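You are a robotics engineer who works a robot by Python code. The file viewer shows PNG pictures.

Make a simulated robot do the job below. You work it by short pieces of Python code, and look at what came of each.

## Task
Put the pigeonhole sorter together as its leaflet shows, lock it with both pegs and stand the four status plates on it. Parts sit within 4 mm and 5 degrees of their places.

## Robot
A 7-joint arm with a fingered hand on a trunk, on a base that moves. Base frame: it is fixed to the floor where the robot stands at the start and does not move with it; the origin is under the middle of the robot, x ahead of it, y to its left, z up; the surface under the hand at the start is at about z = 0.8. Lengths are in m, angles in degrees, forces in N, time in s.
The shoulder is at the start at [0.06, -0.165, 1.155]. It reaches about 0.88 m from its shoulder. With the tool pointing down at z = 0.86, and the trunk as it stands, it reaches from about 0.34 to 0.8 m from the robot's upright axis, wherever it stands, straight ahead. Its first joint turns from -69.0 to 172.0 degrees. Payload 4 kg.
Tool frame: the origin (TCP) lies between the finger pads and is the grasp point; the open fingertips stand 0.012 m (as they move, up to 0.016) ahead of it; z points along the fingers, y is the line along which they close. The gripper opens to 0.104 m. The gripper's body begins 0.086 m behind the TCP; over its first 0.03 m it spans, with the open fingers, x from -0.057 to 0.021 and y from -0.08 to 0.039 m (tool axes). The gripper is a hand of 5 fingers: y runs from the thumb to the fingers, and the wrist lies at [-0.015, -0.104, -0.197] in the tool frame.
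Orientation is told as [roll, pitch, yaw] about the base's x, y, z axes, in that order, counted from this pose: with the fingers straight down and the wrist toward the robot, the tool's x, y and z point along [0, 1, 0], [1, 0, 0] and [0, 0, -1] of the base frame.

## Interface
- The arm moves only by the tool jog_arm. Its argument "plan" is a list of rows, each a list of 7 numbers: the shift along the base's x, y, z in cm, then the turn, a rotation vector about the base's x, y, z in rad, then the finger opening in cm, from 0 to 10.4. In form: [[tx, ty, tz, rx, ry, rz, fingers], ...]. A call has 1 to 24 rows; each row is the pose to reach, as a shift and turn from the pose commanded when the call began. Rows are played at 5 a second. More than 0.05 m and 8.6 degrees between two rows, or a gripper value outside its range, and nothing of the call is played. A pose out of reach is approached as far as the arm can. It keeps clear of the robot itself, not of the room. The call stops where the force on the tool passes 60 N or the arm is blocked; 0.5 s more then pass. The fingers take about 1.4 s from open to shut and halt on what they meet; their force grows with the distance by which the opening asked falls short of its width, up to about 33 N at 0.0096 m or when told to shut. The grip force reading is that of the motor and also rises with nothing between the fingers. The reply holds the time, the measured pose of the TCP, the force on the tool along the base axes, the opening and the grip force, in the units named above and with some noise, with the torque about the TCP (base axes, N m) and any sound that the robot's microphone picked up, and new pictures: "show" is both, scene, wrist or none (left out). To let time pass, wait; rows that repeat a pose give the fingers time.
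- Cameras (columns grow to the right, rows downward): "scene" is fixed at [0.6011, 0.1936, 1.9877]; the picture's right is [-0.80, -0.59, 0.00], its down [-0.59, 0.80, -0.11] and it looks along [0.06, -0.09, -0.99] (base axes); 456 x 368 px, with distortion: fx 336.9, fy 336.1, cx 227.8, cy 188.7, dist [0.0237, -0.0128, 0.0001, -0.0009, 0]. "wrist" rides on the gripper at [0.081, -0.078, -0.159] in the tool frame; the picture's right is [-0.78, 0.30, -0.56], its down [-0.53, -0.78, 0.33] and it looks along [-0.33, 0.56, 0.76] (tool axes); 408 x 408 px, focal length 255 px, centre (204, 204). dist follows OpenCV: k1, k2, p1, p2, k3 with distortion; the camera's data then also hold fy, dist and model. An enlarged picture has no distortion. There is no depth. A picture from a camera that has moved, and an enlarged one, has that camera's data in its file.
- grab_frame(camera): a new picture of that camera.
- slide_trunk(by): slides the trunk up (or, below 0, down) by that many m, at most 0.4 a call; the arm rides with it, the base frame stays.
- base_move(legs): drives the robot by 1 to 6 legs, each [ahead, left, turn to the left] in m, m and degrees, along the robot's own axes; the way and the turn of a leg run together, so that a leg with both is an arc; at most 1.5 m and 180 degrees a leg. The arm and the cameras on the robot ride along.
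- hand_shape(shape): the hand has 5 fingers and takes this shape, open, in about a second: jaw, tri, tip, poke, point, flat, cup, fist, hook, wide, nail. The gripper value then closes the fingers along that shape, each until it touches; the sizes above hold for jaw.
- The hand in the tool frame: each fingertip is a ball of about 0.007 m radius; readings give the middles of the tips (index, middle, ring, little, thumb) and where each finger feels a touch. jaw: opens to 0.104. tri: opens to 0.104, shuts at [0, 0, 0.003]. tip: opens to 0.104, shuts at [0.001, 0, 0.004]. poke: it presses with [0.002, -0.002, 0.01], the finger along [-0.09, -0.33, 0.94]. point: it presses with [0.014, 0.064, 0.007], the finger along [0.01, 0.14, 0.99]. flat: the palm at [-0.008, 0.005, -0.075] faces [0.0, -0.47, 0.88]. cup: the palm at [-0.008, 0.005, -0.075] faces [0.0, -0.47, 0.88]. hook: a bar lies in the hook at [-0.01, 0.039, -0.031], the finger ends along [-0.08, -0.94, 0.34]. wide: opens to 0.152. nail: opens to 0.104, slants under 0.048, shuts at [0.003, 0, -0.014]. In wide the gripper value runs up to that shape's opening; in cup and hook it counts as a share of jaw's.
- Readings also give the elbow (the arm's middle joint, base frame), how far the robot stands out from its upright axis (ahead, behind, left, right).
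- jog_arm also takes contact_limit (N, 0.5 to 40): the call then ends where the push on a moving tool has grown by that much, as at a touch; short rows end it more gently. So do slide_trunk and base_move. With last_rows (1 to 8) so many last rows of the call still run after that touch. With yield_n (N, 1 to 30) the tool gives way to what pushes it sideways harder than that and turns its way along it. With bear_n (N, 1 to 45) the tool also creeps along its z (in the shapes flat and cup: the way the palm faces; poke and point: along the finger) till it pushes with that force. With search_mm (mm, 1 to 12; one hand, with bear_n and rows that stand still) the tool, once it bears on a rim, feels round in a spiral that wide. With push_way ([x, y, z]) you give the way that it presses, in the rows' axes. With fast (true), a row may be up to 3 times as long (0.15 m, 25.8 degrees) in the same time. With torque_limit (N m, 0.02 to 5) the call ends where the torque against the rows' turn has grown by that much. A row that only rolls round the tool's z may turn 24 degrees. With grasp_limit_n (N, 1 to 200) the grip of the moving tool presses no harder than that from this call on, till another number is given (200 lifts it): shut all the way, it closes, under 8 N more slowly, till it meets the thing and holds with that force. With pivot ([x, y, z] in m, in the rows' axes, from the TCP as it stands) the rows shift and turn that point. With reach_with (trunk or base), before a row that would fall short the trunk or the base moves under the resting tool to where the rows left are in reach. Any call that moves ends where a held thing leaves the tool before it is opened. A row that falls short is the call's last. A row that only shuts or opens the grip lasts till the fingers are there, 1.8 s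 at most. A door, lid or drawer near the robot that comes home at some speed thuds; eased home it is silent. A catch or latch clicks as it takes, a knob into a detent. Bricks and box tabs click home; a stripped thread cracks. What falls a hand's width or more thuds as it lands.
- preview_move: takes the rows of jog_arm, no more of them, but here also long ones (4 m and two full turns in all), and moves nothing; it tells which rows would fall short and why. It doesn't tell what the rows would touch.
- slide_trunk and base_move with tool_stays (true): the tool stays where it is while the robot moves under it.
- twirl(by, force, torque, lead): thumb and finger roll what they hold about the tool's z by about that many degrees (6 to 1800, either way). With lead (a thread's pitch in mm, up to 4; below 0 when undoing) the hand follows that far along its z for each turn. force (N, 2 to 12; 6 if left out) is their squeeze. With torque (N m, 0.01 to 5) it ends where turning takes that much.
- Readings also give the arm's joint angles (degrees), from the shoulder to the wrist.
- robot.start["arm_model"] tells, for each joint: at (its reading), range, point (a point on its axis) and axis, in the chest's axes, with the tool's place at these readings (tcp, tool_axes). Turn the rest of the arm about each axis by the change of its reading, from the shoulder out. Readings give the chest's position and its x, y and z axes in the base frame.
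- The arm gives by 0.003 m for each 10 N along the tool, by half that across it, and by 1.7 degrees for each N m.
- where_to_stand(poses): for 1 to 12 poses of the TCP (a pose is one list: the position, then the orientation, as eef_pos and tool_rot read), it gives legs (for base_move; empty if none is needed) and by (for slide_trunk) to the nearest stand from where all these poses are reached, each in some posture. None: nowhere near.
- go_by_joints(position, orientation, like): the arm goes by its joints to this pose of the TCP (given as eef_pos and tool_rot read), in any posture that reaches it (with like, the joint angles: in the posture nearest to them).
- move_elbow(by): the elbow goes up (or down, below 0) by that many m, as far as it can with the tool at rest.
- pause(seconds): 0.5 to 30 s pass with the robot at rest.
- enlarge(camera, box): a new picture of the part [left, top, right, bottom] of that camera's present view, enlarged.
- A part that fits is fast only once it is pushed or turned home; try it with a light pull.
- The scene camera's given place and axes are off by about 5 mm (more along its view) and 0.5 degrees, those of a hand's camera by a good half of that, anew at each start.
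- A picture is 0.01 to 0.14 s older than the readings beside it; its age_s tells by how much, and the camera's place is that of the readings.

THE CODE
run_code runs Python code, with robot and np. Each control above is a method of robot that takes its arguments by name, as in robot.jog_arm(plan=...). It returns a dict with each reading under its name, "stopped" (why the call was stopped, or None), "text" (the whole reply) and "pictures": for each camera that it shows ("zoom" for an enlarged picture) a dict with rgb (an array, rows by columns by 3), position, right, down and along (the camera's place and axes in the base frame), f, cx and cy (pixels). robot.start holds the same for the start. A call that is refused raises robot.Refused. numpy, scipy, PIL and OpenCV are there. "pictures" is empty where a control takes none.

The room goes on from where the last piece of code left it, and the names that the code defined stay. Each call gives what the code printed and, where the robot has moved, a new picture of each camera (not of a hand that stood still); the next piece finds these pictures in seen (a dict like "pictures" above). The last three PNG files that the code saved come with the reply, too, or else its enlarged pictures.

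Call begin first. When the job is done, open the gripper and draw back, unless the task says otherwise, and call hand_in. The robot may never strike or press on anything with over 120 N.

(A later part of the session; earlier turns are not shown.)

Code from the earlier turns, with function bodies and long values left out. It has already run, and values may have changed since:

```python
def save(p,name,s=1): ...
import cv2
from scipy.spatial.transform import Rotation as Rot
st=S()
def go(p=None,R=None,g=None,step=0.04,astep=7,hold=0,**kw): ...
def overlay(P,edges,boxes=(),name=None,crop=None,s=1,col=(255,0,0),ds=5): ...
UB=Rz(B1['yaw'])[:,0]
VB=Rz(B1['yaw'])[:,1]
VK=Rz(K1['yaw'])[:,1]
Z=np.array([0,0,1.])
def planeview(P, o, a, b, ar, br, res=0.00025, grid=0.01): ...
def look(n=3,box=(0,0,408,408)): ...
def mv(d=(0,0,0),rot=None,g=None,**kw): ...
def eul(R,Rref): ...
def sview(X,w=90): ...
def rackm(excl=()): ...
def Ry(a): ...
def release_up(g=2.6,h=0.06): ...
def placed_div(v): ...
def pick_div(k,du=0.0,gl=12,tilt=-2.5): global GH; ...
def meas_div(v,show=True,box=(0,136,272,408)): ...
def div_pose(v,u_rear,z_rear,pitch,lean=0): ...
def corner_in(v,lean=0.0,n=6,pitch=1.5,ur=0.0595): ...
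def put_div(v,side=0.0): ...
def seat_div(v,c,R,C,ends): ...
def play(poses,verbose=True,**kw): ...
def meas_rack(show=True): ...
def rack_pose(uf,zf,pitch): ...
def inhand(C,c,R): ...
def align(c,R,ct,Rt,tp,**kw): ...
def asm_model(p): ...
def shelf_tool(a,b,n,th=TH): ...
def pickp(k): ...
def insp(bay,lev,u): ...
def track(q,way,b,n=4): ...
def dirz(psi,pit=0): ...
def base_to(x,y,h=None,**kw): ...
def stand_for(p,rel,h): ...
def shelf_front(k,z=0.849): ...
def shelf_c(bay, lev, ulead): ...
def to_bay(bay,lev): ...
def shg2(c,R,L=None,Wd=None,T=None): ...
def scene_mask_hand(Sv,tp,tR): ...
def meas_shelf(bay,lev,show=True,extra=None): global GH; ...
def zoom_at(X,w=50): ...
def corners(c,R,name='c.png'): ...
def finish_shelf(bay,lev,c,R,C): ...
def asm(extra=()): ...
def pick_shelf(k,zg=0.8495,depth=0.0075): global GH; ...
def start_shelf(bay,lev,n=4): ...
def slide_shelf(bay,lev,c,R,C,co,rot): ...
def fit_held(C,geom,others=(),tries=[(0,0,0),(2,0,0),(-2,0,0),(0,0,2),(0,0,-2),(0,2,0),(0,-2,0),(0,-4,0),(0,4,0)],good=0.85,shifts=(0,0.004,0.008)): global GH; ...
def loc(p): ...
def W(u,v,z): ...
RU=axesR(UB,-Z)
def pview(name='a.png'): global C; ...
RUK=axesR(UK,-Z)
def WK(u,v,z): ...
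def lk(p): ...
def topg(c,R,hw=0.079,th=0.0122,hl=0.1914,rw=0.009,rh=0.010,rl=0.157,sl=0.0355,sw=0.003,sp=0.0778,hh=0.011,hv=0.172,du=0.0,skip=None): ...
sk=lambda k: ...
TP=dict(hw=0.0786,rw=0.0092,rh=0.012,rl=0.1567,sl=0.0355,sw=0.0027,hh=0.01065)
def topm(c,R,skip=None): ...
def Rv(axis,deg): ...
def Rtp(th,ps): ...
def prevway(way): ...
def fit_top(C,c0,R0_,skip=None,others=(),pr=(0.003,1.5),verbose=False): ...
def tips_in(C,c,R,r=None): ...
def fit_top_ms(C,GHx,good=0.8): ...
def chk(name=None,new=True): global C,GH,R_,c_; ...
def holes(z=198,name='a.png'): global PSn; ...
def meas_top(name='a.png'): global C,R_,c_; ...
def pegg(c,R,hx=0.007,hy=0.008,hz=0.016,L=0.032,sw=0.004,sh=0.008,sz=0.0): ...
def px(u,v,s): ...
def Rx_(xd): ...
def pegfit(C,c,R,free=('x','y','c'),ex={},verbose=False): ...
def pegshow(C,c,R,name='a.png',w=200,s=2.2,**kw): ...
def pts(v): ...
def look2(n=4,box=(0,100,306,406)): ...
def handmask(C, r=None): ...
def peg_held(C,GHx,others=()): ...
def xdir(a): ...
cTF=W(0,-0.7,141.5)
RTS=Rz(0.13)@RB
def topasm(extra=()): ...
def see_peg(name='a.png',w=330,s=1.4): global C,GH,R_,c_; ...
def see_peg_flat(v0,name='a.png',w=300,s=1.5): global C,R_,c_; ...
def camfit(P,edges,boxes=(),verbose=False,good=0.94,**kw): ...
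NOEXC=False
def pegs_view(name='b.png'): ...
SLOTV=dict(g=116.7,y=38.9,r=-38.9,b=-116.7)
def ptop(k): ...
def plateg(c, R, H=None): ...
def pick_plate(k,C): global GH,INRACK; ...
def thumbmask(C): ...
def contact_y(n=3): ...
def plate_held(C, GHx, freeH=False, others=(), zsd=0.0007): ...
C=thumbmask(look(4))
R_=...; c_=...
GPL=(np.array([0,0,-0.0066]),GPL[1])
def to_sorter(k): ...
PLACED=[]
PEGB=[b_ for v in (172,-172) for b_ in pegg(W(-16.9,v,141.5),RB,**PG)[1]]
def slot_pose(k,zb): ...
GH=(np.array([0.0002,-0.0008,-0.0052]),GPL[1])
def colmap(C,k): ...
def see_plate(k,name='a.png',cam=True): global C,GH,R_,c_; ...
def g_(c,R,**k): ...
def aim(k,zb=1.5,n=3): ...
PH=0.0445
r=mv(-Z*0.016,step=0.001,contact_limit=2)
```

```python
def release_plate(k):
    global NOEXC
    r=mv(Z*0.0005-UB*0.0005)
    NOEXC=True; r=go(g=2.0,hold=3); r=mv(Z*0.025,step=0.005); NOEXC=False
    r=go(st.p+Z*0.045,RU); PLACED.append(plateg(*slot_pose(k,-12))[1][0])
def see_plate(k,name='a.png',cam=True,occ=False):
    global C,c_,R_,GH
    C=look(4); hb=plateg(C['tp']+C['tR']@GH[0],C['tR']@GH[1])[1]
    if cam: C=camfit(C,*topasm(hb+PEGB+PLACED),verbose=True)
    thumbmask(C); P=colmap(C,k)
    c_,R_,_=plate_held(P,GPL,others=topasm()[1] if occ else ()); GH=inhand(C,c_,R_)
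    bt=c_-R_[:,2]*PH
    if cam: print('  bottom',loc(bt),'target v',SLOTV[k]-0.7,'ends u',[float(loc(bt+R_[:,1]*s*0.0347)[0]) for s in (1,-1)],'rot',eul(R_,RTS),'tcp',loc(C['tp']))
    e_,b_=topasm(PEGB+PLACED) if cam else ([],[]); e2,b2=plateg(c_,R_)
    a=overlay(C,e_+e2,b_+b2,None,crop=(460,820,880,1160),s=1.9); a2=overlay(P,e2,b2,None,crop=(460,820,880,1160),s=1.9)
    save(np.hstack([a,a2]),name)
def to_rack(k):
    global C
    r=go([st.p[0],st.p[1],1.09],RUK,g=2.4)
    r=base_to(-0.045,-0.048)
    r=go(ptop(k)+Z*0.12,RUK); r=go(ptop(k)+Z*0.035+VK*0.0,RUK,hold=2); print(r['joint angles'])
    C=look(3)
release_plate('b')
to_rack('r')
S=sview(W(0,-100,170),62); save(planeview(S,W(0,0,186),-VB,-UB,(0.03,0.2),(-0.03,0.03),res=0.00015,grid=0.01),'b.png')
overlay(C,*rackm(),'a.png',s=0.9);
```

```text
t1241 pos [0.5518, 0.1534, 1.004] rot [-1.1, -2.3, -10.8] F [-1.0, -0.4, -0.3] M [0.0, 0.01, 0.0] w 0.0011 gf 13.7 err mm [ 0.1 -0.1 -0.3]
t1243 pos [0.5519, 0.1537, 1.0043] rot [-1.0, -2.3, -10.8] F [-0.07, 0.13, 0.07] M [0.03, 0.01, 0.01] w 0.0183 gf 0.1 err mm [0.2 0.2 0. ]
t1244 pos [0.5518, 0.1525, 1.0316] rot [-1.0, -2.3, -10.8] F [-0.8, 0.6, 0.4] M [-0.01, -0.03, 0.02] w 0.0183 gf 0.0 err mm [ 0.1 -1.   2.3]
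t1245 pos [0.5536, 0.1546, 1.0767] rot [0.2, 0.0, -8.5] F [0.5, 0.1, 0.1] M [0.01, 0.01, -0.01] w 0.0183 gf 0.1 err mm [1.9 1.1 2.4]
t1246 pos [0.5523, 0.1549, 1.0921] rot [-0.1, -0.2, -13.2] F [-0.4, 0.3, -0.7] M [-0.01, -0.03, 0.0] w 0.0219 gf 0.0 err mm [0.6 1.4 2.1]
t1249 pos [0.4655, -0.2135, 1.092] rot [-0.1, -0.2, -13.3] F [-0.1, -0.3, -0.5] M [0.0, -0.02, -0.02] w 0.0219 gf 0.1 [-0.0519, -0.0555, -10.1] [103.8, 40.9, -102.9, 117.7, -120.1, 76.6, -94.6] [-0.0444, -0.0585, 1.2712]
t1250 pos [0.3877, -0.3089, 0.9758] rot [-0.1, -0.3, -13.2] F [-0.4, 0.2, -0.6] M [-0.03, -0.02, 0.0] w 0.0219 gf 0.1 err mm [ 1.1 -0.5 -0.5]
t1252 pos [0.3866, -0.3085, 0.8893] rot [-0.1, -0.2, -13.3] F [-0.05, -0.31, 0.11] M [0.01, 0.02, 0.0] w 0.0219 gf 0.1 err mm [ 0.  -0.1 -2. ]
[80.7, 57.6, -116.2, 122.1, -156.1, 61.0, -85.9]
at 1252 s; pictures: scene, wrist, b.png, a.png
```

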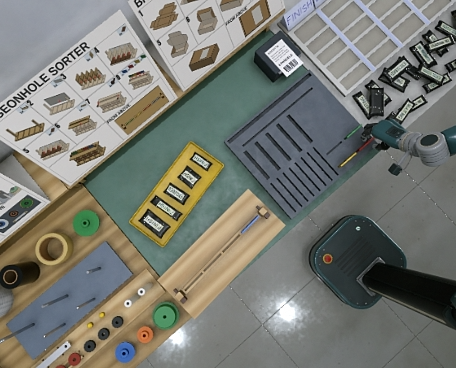

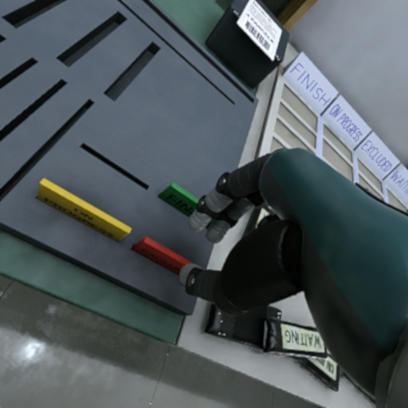

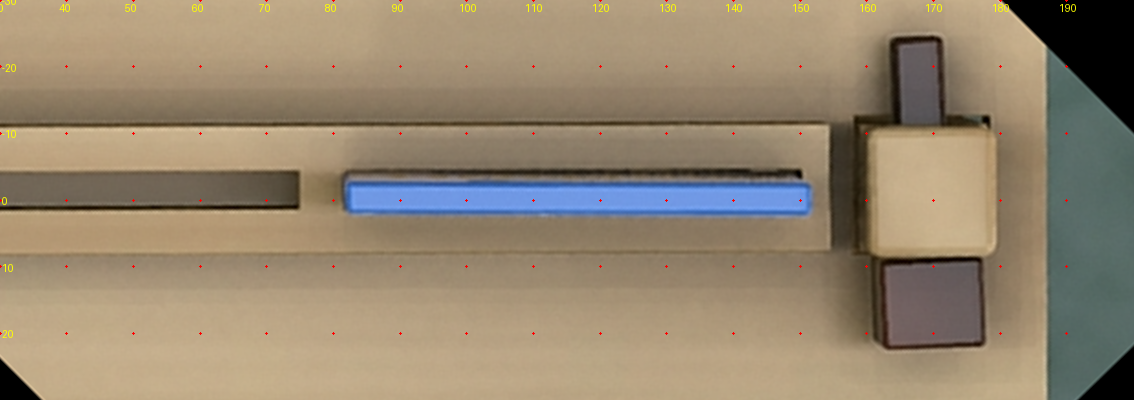

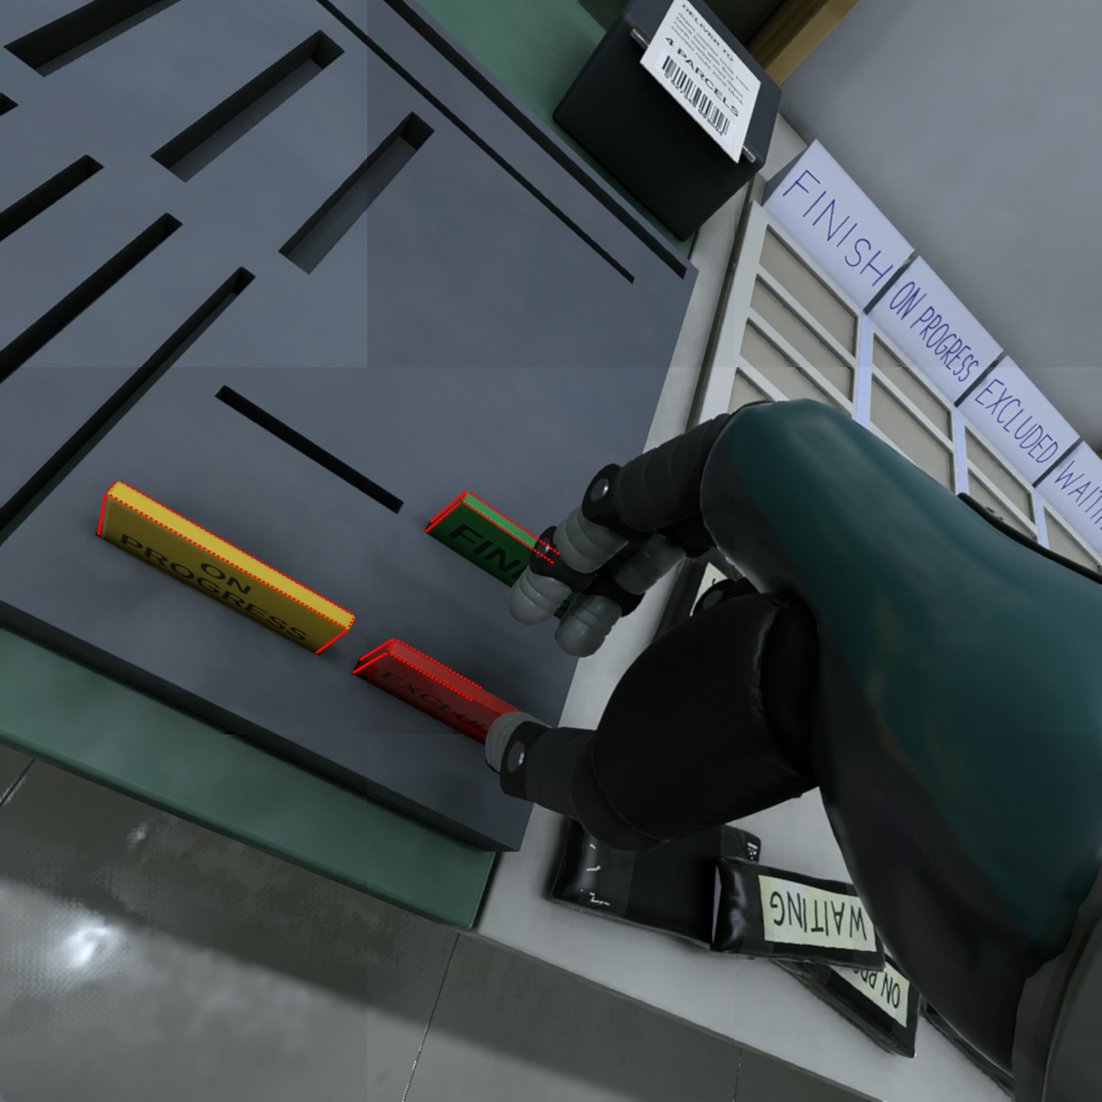

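```python
pick_plate('r',C); GH=GPL
to_sorter('r'); see_plate('r')
```

```text
n 72 med 0.37 x=0.0001(0.0001) y=-0.0005(0.0002)
sc 0.9722222222222222
t1252 pos [0.3854, -0.3094, 0.8709] rot [0.2, 0.1, -13.1] F [0.2, 0.0, -0.3] M [0.0, -0.01, -0.01] w 0.0189 gf 0.0 err mm [-0.6  1.1 -0.9]
t1254 pos [0.3853, -0.3092, 0.8495] rot [0.1, 0.1, -13.1] F [-0.6, -0.4, -0.5] M [-0.01, -0.01, 0.01] w 0.0189 gf 0.0 err mm [-0.7  1.3 -0.3]
t1256 pos [0.3854, -0.3092, 0.8497] rot [0.1, 0.1, -13.2] F [0.46, 0.04, 0.0] M [-0.02, -0.03, -0.01] w 0.0007 gf 14.4 err mm [-0.6  1.3 -0.1]
[[0.0089, 0.0019, 0.0045], [-0.0088, 0.0021, 0.0042], None, None, [-0.0001, -0.0025, 0.0027]] [0.46, 0.04, 0.0]
t1258 pos [0.3863, -0.3103, 0.8657] rot [0.1, 0.1, -13.1] F [-0.4, -0.6, -0.1] M [-0.01, -0.01, 0.0] w 0.0007 gf 13.6 err mm [ 0.3  0.2 -0.1]
t1260 pos [0.3865, -0.3103, 0.8905] rot [0.1, 0.1, -13.1] F [-0.57, 0.14, 0.07] M [0.01, 0.0, -0.01] w 0.0007 gf 14.0 err mm [ 0.5  0.2 -0.3]
[[0.0094, 0.0022, 0.0043], [-0.0094, 0.0018, 0.0038], None, None, [0.0001, -0.0028, 0.0033]]
t1261 pos [0.3864, -0.3113, 0.9406] rot [0.1, 0.1, -13.1] F [-0.6, 0.1, 0.8] M [0.01, -0.02, 0.04] w 0.0007 gf 14.5 err mm [ 0.4 -0.8 -0.2]
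t1263 pos [0.4603, -0.1994, 1.0882] rot [0.1, 0.2, -8.2] F [-0.2, -0.2, -1.1] M [0.01, 0.0, -0.05] w 0.0007 gf 14.2 err mm [ 0.3  0.6 -1.8]
t1266 pos [0.5614, 0.227, 1.0873] rot [0.1, 0.0, -8.3] F [-0.2, 0.6, -0.8] M [0.01, -0.01, 0.02] w 0.0007 gf 14.2 [0.0512, 0.3709, -10.2] [103.7, 40.7, -102.8, 118.6, -119.7, 74.1, -97.7] [0.0563, 0.3687, 1.2693]
t1267 pos [0.5634, 0.2301, 1.0494] rot [0.1, 0.1, -8.3] F [0.0, 0.0, 0.2] M [0.03, 0.0, 0.0] w 0.0000 gf 14.3 err mm [ 0.8 -0.2 -2.2]
t1268 pos [0.5643, 0.2318, 1.0267] rot [0.2, 0.0, -8.3] F [-0.48, -0.01, -0.39] M [0.0, 0.04, -0.03] w 0.0000 gf 14.0 err mm [ 1.7  1.5 -0.9]
[97.0, 39.3, -106.2, 117.8, -128.7, 71.4, -93.3]
cam score 0.96 [-0.4 -1.2  0.9]
sc 0.85 yc -0.4 {'x': -1.3, 'y': -0.4, 'z': 0.6, 'a': 1.6, 'b': 0.1, 'c': -3.3, 'H': 44.5}
  bottom [ -1.1 -40.9 163.6] target v -39.6 ends u [-3.1, 1.0] rot [0.12 1.84 3.33] tcp [  0.8 -39.7 202. ]
at 1268 s; pictures: scene, wrist, a.png
```

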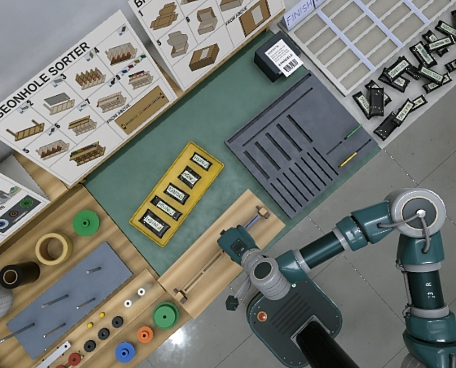

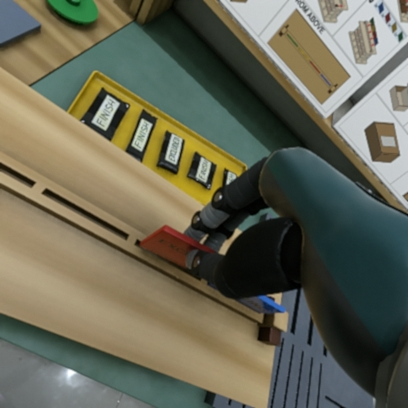

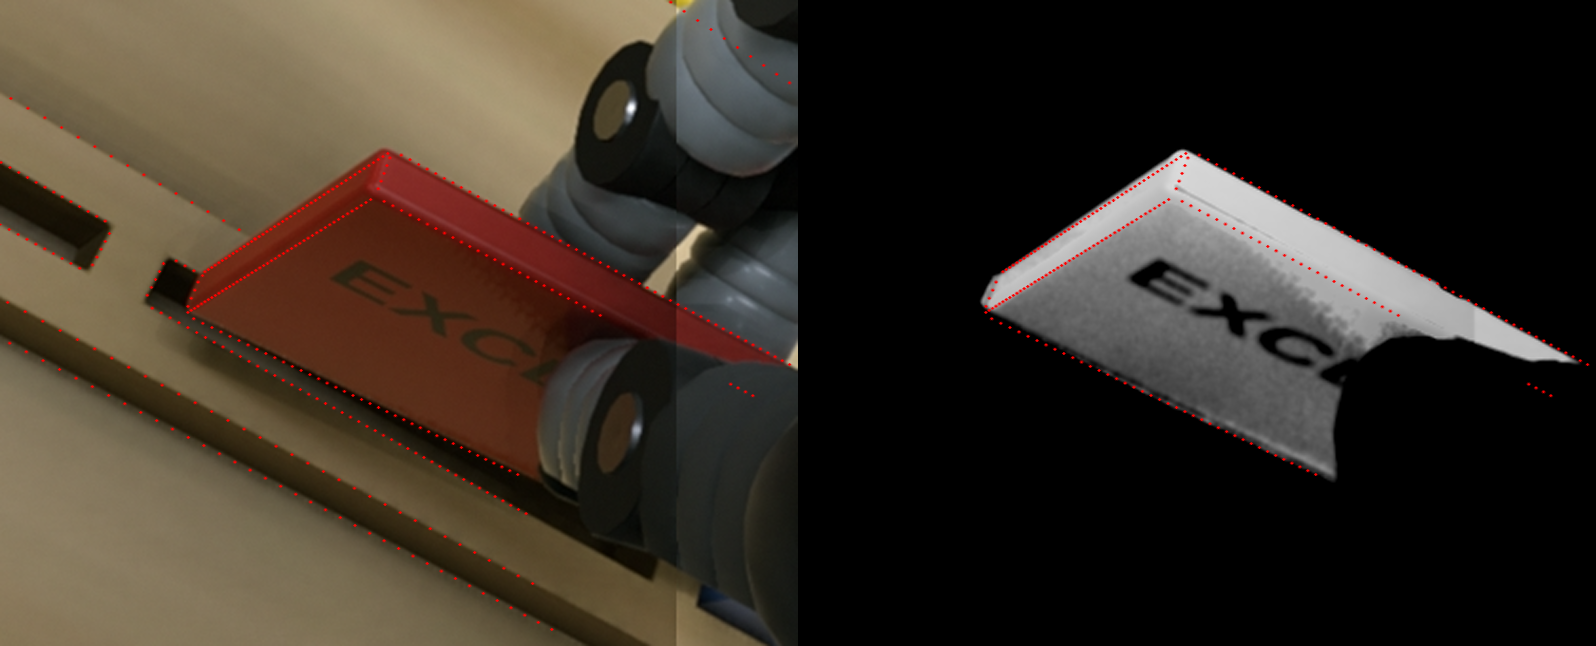

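```python
def insert_plate(k):
    ok=aim(k,1.5,4)
    if not ok: print('not aimed'); return False
    z0=loc(C['tp'])[2]
    r=mv(-Z*0.018,step=0.001,contact_limit=2); print(r['stopped'])
    see_plate(k,occ=True); print('went down',z0-loc(C['tp'])[2]); return z0-loc(C['tp'])[2]>10
ok=insert_plate('r'); print(ok)
```

```text
t1270 pos [0.5628, 0.2319, 1.0186] rot [0.0, -1.7, -12.0] F [-0.36, 0.01, 0.12] M [0.01, 0.02, 0.03] w 0.0000 gf 14.1 err mm [ 0.1  0.3 -0.5]
cam score 0.99 [-0.7 -1.5 -0.4]
sc 0.87 yc -0.4 {'x': -1.2, 'y': -0.4, 'z': 0.5, 'a': 0.8, 'b': -0.5, 'c': -3.2, 'H': 44.5}
  bottom [  0.6 -40.5 154.3] target v -39.6 ends u [0.8, 0.4] rot [-0.5  -0.78 -0.45] tcp [  0.8 -39.  192.7]
  err [ 0.5  -0.86 -0.66] -0.45
t1270 pos [0.5649, 0.2328, 1.0196] rot [0.3, -1.2, -11.4] F [0.06, 0.27, -0.13] M [0.02, -0.01, 0.0] w 0.0000 gf 13.7 err mm [ 2.1  0.7 -0.2]
cam score 0.95 [ 1.3 -0.7  0.3]
sc 0.92 yc -0.4 {'x': -1.1, 'y': -0.4, 'z': 0.5, 'a': 1.4, 'b': -0.3, 'c': -3.5, 'H': 44.5}
  bottom [  0.9 -37.3 155.9] target v -39.6 ends u [0.5, 1.3] rot [0.17 0.18 0.49] tcp [  1.7 -36.4 194.3]
  err [0.79 2.27 0.94] 0.49
t1272 pos [0.5626, 0.2294, 1.0201] rot [0.5, -1.2, -11.9] F [-0.49, -0.35, 0.34] M [-0.01, -0.02, -0.01] w 0.0000 gf 14.0 err mm [ 1.  -0.7  1.3]
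cam score 1.00 [-0.6 -0.6 -0.7]
sc 0.81 yc -0.4 {'x': -1.3, 'y': -0.4, 'z': 0.5, 'a': 0.8, 'b': -0.3, 'c': -3.1, 'H': 44.5}
  bottom [  0.1 -41.7 155.4] target v -39.6 ends u [0.3, -0.1] rot [ 0.14 -0.4  -0.47] tcp [  0.6 -40.5 193.8]
  err [-0.02 -2.07  0.4 ] -0.47
t1272 pos [0.5625, 0.2321, 1.0191] rot [0.2, -0.9, -11.4] F [-0.12, -0.45, 0.02] M [0.0, -0.02, -0.02] w 0.0000 gf 13.9 err mm [ 0.3 -0.1  0.7]
cam score 1.00 [ 0.7 -1.  -0.7]
sc 0.81 yc -0.4 {'x': -1.3, 'y': -0.4, 'z': 0.5, 'a': 0.6, 'b': -0.4, 'c': -3.1, 'H': 44.5}
  bottom [ -0.4 -40.  154.8] target v -39.6 ends u [-0.5, -0.4] rot [-0.27 -0.13  0.02] tcp [  0.2 -38.5 193.2]
  err [-0.53 -0.37 -0.15] 0.02
resync t1276 pos [0.5625, 0.2317, 1.004] rot [0.2, -0.9, -11.4] F [0.6, 0.5, 0.5] M [0.04, -0.05, -0.01] w 0.0000 gf 13.9 STOP:stopped in row 17: the force on the tool changed by as much as was asked; the commanded po ep 0.0036 ea 0.2
stopped in row 17: the force on the tool changed by as much as was asked; the commanded pose now lies on the row's line, as far along as the tool got
cam score 1.00 [ 0.2 -1.5 -0. ]
sc 0.87 yc -0.5 {'x': -0.5, 'y': -0.4, 'z': 0.5, 'a': 1.3, 'b': -0.1, 'c': -4.0, 'H': 44.5}
  bottom [ -0.3 -39.3 140.8] target v -39.6 ends u [-1.0, 0.4] rot [0.07 0.56 0.95] tcp [  0.8 -38.8 179.1]
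went down 14.099999999999994
True
at 1276 s; pictures: scene, wrist, a.png
```

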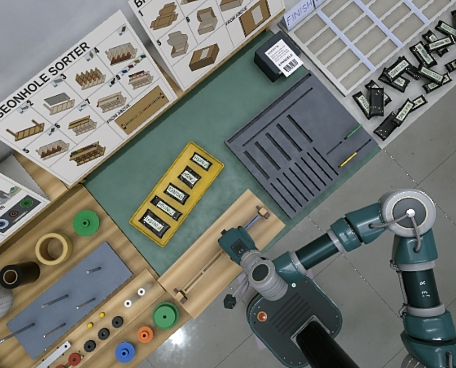

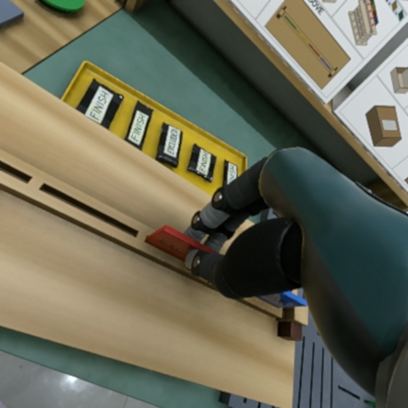

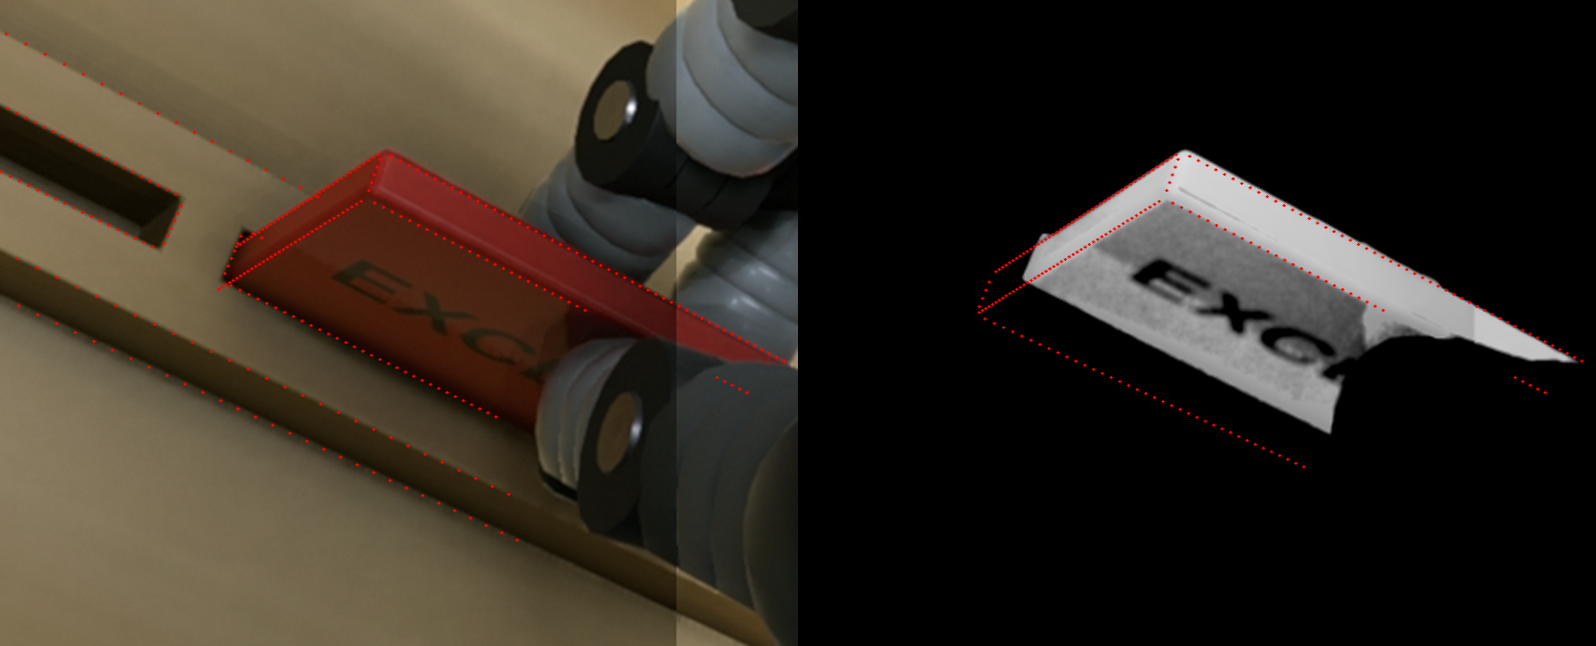

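```python
release_plate('r')
to_rack('y')
S=sview(W(0,-80,170),75); save(planeview(S,W(0,0,186),-VB,-UB,(-0.02,0.2),(-0.03,0.03),res=0.0002,grid=0.01),'b.png')
pick_plate('y',C); GH=GPL
to_sorter('y'); see_plate('y')
```

```text
t1277 pos [0.5622, 0.232, 1.004] rot [0.2, -0.9, -11.4] F [-0.6, -1.1, 0.2] M [-0.02, 0.01, 0.03] w 0.0000 gf 14.2 err mm [ 0.2  0.2 -0.5]
t1279 pos [0.562, 0.2322, 1.0045] rot [0.2, -0.9, -11.4] F [0.1, -0.1, 0.07] M [0.04, -0.04, 0.0] w 0.0192 gf 0.1 err mm [-0.   0.4  0. ]
t1280 pos [0.5624, 0.2325, 1.0303] rot [0.2, -0.9, -11.4] F [0.0, -0.1, 0.0] M [-0.01, -0.01, -0.02] w 0.0192 gf 0.0 err mm [0.4 0.7 0.8]
t1281 pos [0.5636, 0.232, 1.0759] rot [-0.1, 0.2, -8.7] F [-0.4, 0.0, 0.2] M [0.0, 0.04, 0.01] w 0.0192 gf 0.1 err mm [1.6 0.2 1.4]
t1282 pos [0.5647, 0.232, 1.0926] rot [-0.1, -0.1, -13.1] F [-0.4, 1.0, -0.1] M [0.0, 0.01, -0.01] w 0.0220 gf 0.1 err mm [2.7 0.2 2.6]
t1285 pos [0.4719, -0.1803, 1.0926] rot [-0.3, -0.1, -12.8] F [0.0, 0.2, -0.6] M [-0.02, 0.01, 0.0] w 0.0222 gf 0.1 [-0.0391, -0.0471, -9.8] [102.8, 38.1, -101.1, 117.8, -120.1, 79.0, -92.8] [-0.0376, -0.0469, 1.2714]
t1286 pos [0.4017, -0.2315, 0.9746] rot [-0.1, -0.1, -13.3] F [0.2, -0.7, 0.1] M [-0.03, -0.03, 0.01] w 0.0223 gf 0.1 err mm [-3.7 -3.7 -1.7]
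t1288 pos [0.4021, -0.2296, 0.8906] rot [-0.1, 0.0, -13.3] F [-0.07, -0.15, -0.3] M [0.01, -0.01, -0.01] w 0.0223 gf 0.1 err mm [-3.3 -1.8 -0.7]
[78.6, 46.3, -114.6, 121.3, -155.6, 69.5, -79.3]
n 80 med 0.19 x=0.0009(0.0001) y=0.0016(0.0002)
sc 1.0
t1288 pos [0.4048, -0.2293, 0.8691] rot [-0.1, -0.1, -13.3] F [0.8, 0.3, -0.4] M [0.01, 0.0, -0.02] w 0.0203 gf 0.1 err mm [-3.5 -2.6 -2.3]
t1290 pos [0.4065, -0.2272, 0.8485] rot [-0.1, -0.1, -13.3] F [0.2, -0.6, -0.4] M [-0.01, -0.02, -0.01] w 0.0210 gf 0.1 err mm [-1.8 -0.5 -0.9]
t1292 pos [0.4068, -0.2273, 0.8487] rot [-0.1, -0.1, -13.3] F [0.32, 0.01, 0.4] M [0.0, -0.03, -0.03] w 0.0000 gf 14.0 err mm [-1.5 -0.6 -0.7]
[[0.0097, 0.0004, 0.0038], [-0.0078, 0.0008, 0.0035], None, None, [0.0004, -0.0041, 0.0028]] [0.32, 0.01, 0.4]
t1294 pos [0.4071, -0.2294, 0.866] rot [-0.1, -0.1, -13.3] F [-0.4, -0.3, 0.4] M [0.01, -0.02, 0.03] w 0.0000 gf 13.5 err mm [-1.2 -2.7  0.6]
t1295 pos [0.4056, -0.2287, 0.889] rot [-0.1, -0.1, -13.3] F [-0.29, 0.08, 0.4] M [0.01, 0.02, -0.01] w 0.0000 gf 14.2 err mm [-2.7 -2.  -1.4]
[[0.0091, 0.001, 0.0036], [-0.0066, 0.001, 0.0041], None, None, [0.0011, -0.0034, 0.0029]]
t1297 pos [0.4066, -0.2285, 0.9398] rot [-0.1, -0.1, -13.3] F [0.2, 0.5, -0.2] M [0.03, -0.01, 0.01] w 0.0000 gf 13.8 err mm [-1.7 -1.8 -0.6]
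t1299 pos [0.457, -0.2009, 1.0889] rot [0.2, 0.2, -8.3] F [0.0, 0.2, -1.0] M [0.0, 0.03, 0.02] w 0.0016 gf 13.9 err mm [-3.  -0.9 -1.1]
t1302 pos [0.5743, 0.3079, 1.0865] rot [0.3, 0.1, -8.2] F [-0.4, -0.6, 0.5] M [0.03, -0.05, 0.01] w 0.0012 gf 14.8 [0.076, 0.464, -10.1] [100.8, 44.4, -101.3, 121.3, -122.3, 74.9, -98.2] [0.0792, 0.4586, 1.2803]
t1304 pos [0.5737, 0.3084, 1.0505] rot [-0.2, -0.2, -8.6] F [-0.1, -0.1, 0.3] M [-0.01, 0.01, -0.02] w 0.0015 gf 13.5 err mm [-0.3  1.1 -1.1]
t1305 pos [0.5758, 0.3077, 1.0278] rot [-0.1, -0.2, -8.7] F [0.0, -0.22, -0.12] M [0.01, -0.01, -0.03] w 0.0014 gf 14.0 err mm [1.8 0.4 0.2]
[93.9, 43.5, -104.8, 120.5, -131.8, 72.3, -93.9]
cam score 0.95 [ 0.6 -1.9  0.8]
sc 0.94 yc -1.3 {'x': -0.2, 'y': -0.5, 'z': 0.9, 'a': 1.5, 'b': 0.2, 'c': 1.3, 'H': 44.5}
  bottom [ -0.9  38.2 163.4] target v 38.199999999999996 ends u [0.1, -1.8] rot [ 0.15  1.48 -1.68] tcp [  1.8  38.4 202.2]
at 1305 s; pictures: scene, wrist, b.png, a.png
```

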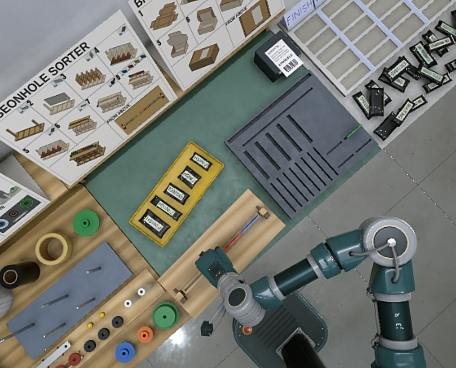

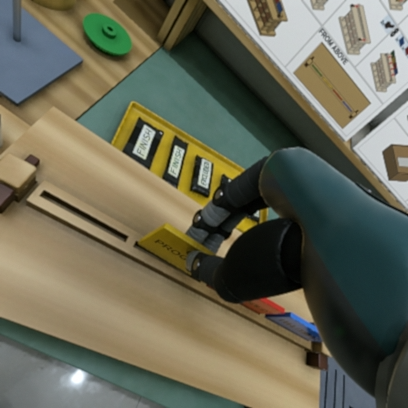

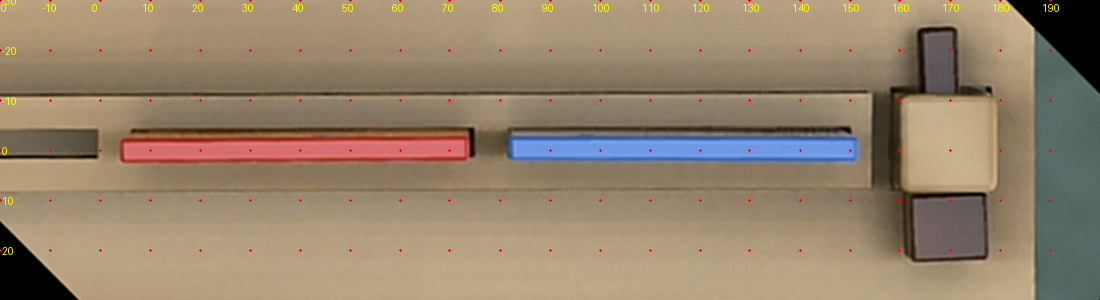

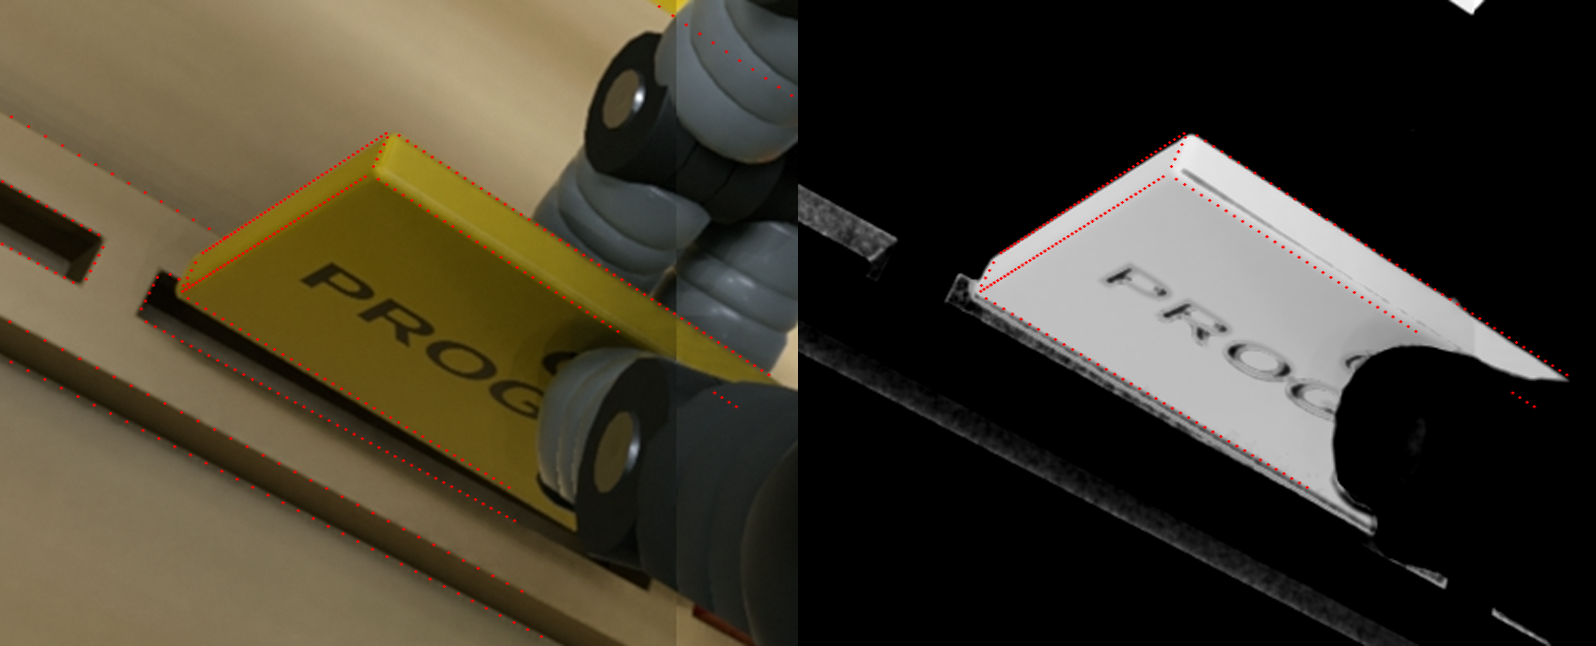

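```python
_colmap=colmap
def colmap(C,k):
    if k!='y': return _colmap(C,k)
    f=cv2.GaussianBlur(C['rgb'].astype(np.float32),(0,0),0.7); G_,B_=f[...,1],f[...,2]
    m=np.clip(((G_-B_)/(G_+B_+35)-0.26)/0.16,0,1); g=m*(130+0.6*f.max(2))
    P=dict(C); P.pop('sm',None); P['rgb']=np.repeat(np.clip(g,0,255).astype(np.uint8)[...,None],3,2); return P
def aim(k,zb=1.5,n=3):
    for it in range(n):
        ct,Rt=slot_pose(k,zb); gain=1.0 if it==0 else 0.6
        bt=c_-R_[:,2]*PH; btt=ct-Z*PH; Rn=Rot.from_rotvec(gain*Rot.from_matrix(Rt@R_.T).as_rotvec()).as_matrix()@R_
        r=align(bt,R_,bt+gain*(btt-bt),Rn,C['tp'],step=0.002,contact_limit=1.5,hold=2); see_plate(k)
        bt=c_-R_[:,2]*PH; er=RTS.T@(bt-cTF)*1000-[0,SLOTV[k],12+zb]; ya=eul(R_,RTS)[2]; print('  err',er.round(2),ya)
        if abs(er[0]-0.1)+abs(ya)*0.6<0.7 and abs(er[1])<0.6: return True
    return False
see_plate('y'); ok=insert_plate('y'); print(ok)
```

```text
cam score 0.98 [ 0.6 -1.9  0.8]
sc 0.91 yc -1.3 {'x': -0.1, 'y': -0.7, 'z': 1.0, 'a': 2.3, 'b': 0.7, 'c': 1.3, 'H': 44.5}
  bottom [ -1.5  38.6 163.3] target v 38.199999999999996 ends u [-0.6, -2.5] rot [ 0.65  2.3  -1.69] tcp [  1.8  38.4 202.2]
t1306 pos [0.5753, 0.3088, 1.0179] rot [-0.9, -2.1, -6.5] F [-0.18, -0.06, -0.47] M [-0.03, -0.01, -0.01] w 0.0014 gf 13.9 err mm [ 1.4  1.4 -1.5]
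cam score 0.97 [ 0.1 -1.9  1. ]
sc 0.96 yc -1.5 {'x': 0.3, 'y': -0.5, 'z': 0.9, 'a': 1.7, 'b': 0.5, 'c': 2.2, 'H': 44.5}
  bottom [ -0.5  38.8 154.5] target v 38.199999999999996 ends u [-0.3, -0.7] rot [-0.38 -0.4  -0.45] tcp [  1.2  38.9 193.3]
  err [-0.37  0.6  -0.51] -0.45
t1307 pos [0.5751, 0.3085, 1.02] rot [-0.9, -2.1, -6.6] F [-0.36, -0.16, -0.01] M [0.0, 0.01, 0.0] w 0.0013 gf 13.6 err mm [0.9 1.7 0.3]
cam score 0.98 [-0.6 -1.4 -0.1]
sc 0.91 yc -1.5 {'x': 0.2, 'y': -0.5, 'z': 0.8, 'a': 2.0, 'b': 1.0, 'c': 1.8, 'H': 44.5}
  bottom [  0.   39.  154.7] target v 38.199999999999996 ends u [-0.0, 0.0] rot [-0.11 -0.29 -0.1 ] tcp [  1.7  39.  193.5]
  err [ 0.1   0.81 -0.32] -0.1
t1308 pos [0.5754, 0.3081, 1.0205] rot [-0.4, -1.8, -6.6] F [-0.29, 0.11, -0.62] M [0.02, 0.01, 0.0] w 0.0007 gf 14.2 err mm [1.2 1.8 0.6]
cam score 0.98 [-0.3 -0.8 -0.6]
sc 0.94 yc -1.0 {'x': 1.0, 'y': -0.7, 'z': 1.3, 'a': 1.6, 'b': 0.7, 'c': 3.7, 'H': 44.5}
  bottom [  0.4  39.3 155. ] target v 38.199999999999996 ends u [1.6, -0.7] rot [ 0.17 -0.22 -2.02] tcp [  1.9  38.4 194.2]
  err [ 0.53  1.15 -0.03] -2.02
t1309 pos [0.5746, 0.3074, 1.0199] rot [-0.4, -1.8, -5.2] F [0.06, -0.49, -0.02] M [0.0, 0.03, 0.03] w 0.0007 gf 13.4 err mm [ 0.7  1.7 -0. ]
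cam score 0.98 [ 0.5 -2.4  0. ]
sc 0.91 yc -1.0 {'x': 0.9, 'y': -0.7, 'z': 1.2, 'a': 1.6, 'b': 0.9, 'c': 3.5, 'H': 44.5}
  bottom [ -0.1  38.1 154.6] target v 38.199999999999996 ends u [0.2, -0.3] rot [ 0.55 -0.06 -0.5 ] tcp [  1.5  37.1 193.8]
  err [ 0.02 -0.08 -0.41] -0.5
resync t1311 pos [0.5749, 0.3065, 1.0174] rot [-0.4, -1.6, -5.2] F [-0.5, -0.3, 0.0] M [0.0, 0.0, 0.01] w 0.0022 gf 13.7 STOP:stopped in row 5: the force on the tool changed by as much as was asked; the commanded pos ep 0.0155 ea 0.2
stopped in row 5: the force on the tool changed by as much as was asked; the commanded pose now lies on the row's line, as far along as the tool got
cam score 0.99 [ 0.2 -0.6  0.3]
sc 0.90 yc -0.7 {'x': 1.2, 'y': -0.5, 'z': 1.0, 'a': 2.0, 'b': -0.3, 'c': 8.0, 'H': 44.5}
  bottom [  0.   38.2 152.4] target v 38.199999999999996 ends u [3.0, -2.9] rot [-0.6   0.29 -5.01] tcp [  1.4  37.4 191.4]
went down 2.4000000000000057
False
at 1311 s; pictures: scene, wrist, a.png
```

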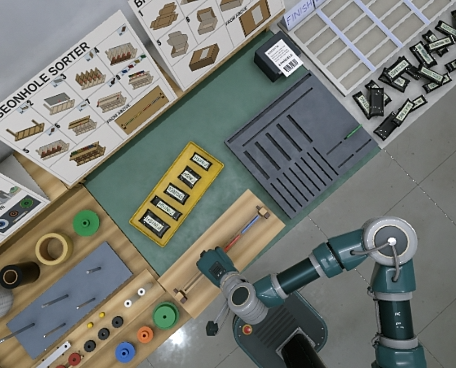

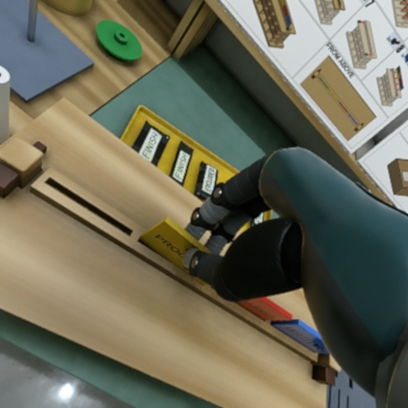

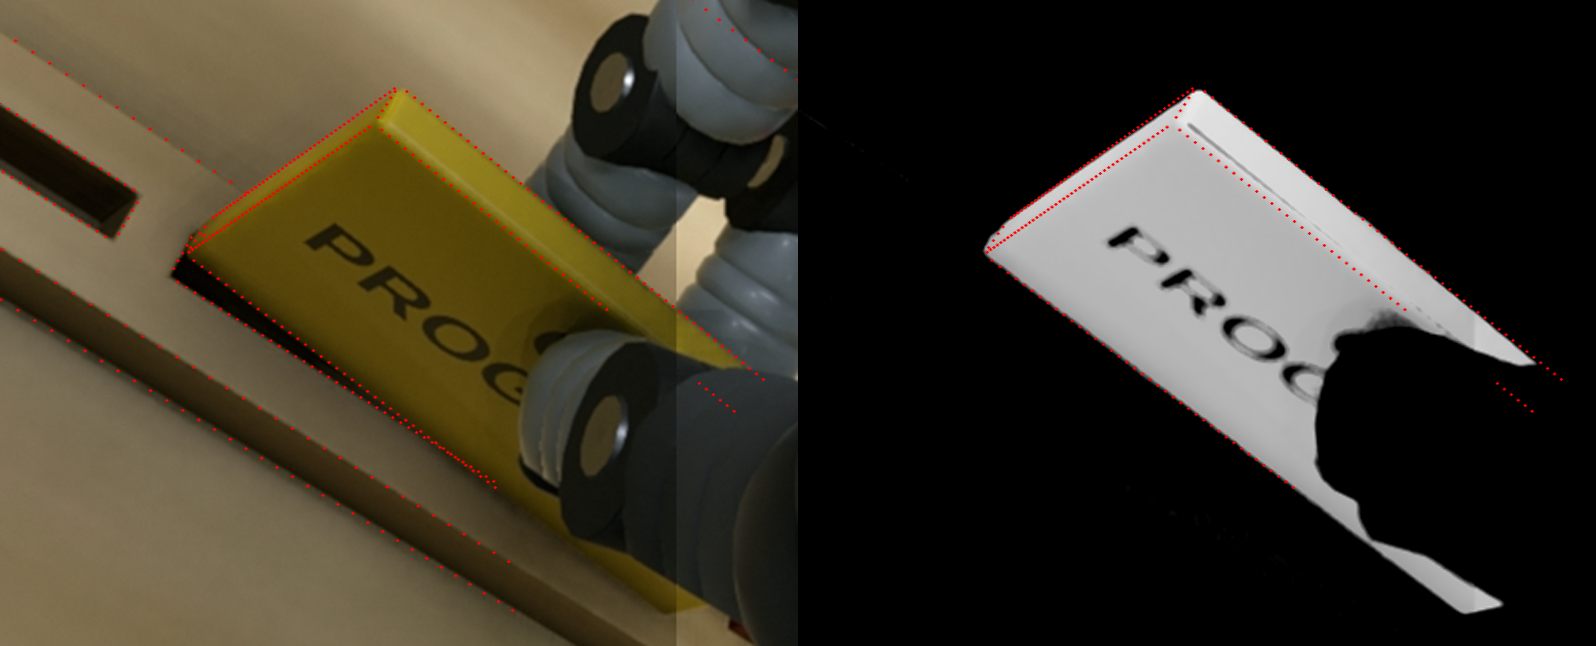

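```python
print(st.last['fingertips'],st.last['touch'])
r=mv(Z*0.002,hold=2); print(r['fingertips'],r['touch'])
see_plate('y'); ok=aim('y',1.2,2); print(st.last['fingertips'],st.last['touch'],ok)
```

```text
[[0.0088, 0.0071, 0.0035], [-0.0098, 0.0056, 0.0026], [-0.0251, -0.0037, -0.0668], [-0.037, -0.0061, -0.0713], [0.0014, -0.0087, 0.0032]] [[0.0097, 0.0035, 0.0039], [-0.0089, -0.0003, 0.0026], None, None, [0.0008, -0.0036, 0.0029]]
t1311 pos [0.5753, 0.3062, 1.0183] rot [-0.4, -1.8, -5.3] F [-0.12, -0.2, -0.13] M [0.0, -0.03, 0.01] w 0.0021 gf 13.9 err mm [ 0.4 -0.3 -1.1]
[[0.0088, 0.0071, 0.0035], [-0.0098, 0.0056, 0.0026], [-0.0251, -0.0037, -0.0668], [-0.037, -0.0061, -0.0713], [0.0014, -0.0087, 0.0032]] [[0.0109, 0.0032, 0.0046], [-0.0095, 0.0003, 0.0032], None, None, [0.0005, -0.0037, 0.0031]]
cam score 0.98 [ 0.9 -2.5 -0.7]
sc 0.93 yc -0.7 {'x': 0.8, 'y': -0.5, 'z': 1.0, 'a': 2.5, 'b': 0.1, 'c': 8.9, 'H': 44.5}
  bottom [ -0.5  37.9 154.2] target v 38.199999999999996 ends u [3.0, -3.9] rot [-0.13  0.78 -5.84] tcp [  1.2  37.3 193.1]
t1313 pos [0.5754, 0.3067, 1.0185] rot [-0.6, -2.5, 0.4] F [0.09, 0.02, -0.22] M [0.01, -0.02, -0.03] w 0.0018 gf 13.6 err mm [ 0.6 -0.2 -1.4]
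cam score 0.98 [ 0.  -2.1  0.4]
sc 0.94 yc -0.8 {'x': 0.6, 'y': -0.6, 'z': 1.0, 'a': 4.0, 'b': 0.7, 'c': 4.8, 'H': 44.5}
  bottom [ -0.7  38.1 155. ] target v 38.199999999999996 ends u [-3.1, 1.8] rot [0.08 1.49 3.91] tcp [  1.4  37.8 193.9]
  err [-0.61 -0.08  0.29] 3.91
t1314 pos [0.5749, 0.3071, 1.0199] rot [-0.5, -3.5, -1.6] F [0.05, -0.19, 0.01] M [0.02, -0.01, 0.01] w 0.0018 gf 13.9 err mm [0.3 0.2 0.1]
cam score 0.99 [ 0.1 -1.   0.3]
sc 0.94 yc -0.8 {'x': 0.6, 'y': -0.6, 'z': 1.0, 'a': 4.0, 'b': 0.7, 'c': 4.7, 'H': 44.5}
  bottom [ -0.5  39.  154.7] target v 38.199999999999996 ends u [-1.8, 0.8] rot [0.13 0.47 2.02] tcp [  1.   38.6 193.6]
  err [-0.37  0.82 -0.03] 2.02
[[0.0088, 0.0071, 0.0035], [-0.0107, 0.0049, 0.004], [-0.0251, -0.0037, -0.0668], [-0.037, -0.0061, -0.0713], [0.0, -0.0085, 0.0017]] [[0.0085, 0.0024, 0.0035], [-0.0087, 0.0008, 0.0028], None, None, [0.0004, -0.0044, 0.0035]] False
at 1314 s; pictures: scene, wrist, a.png
```

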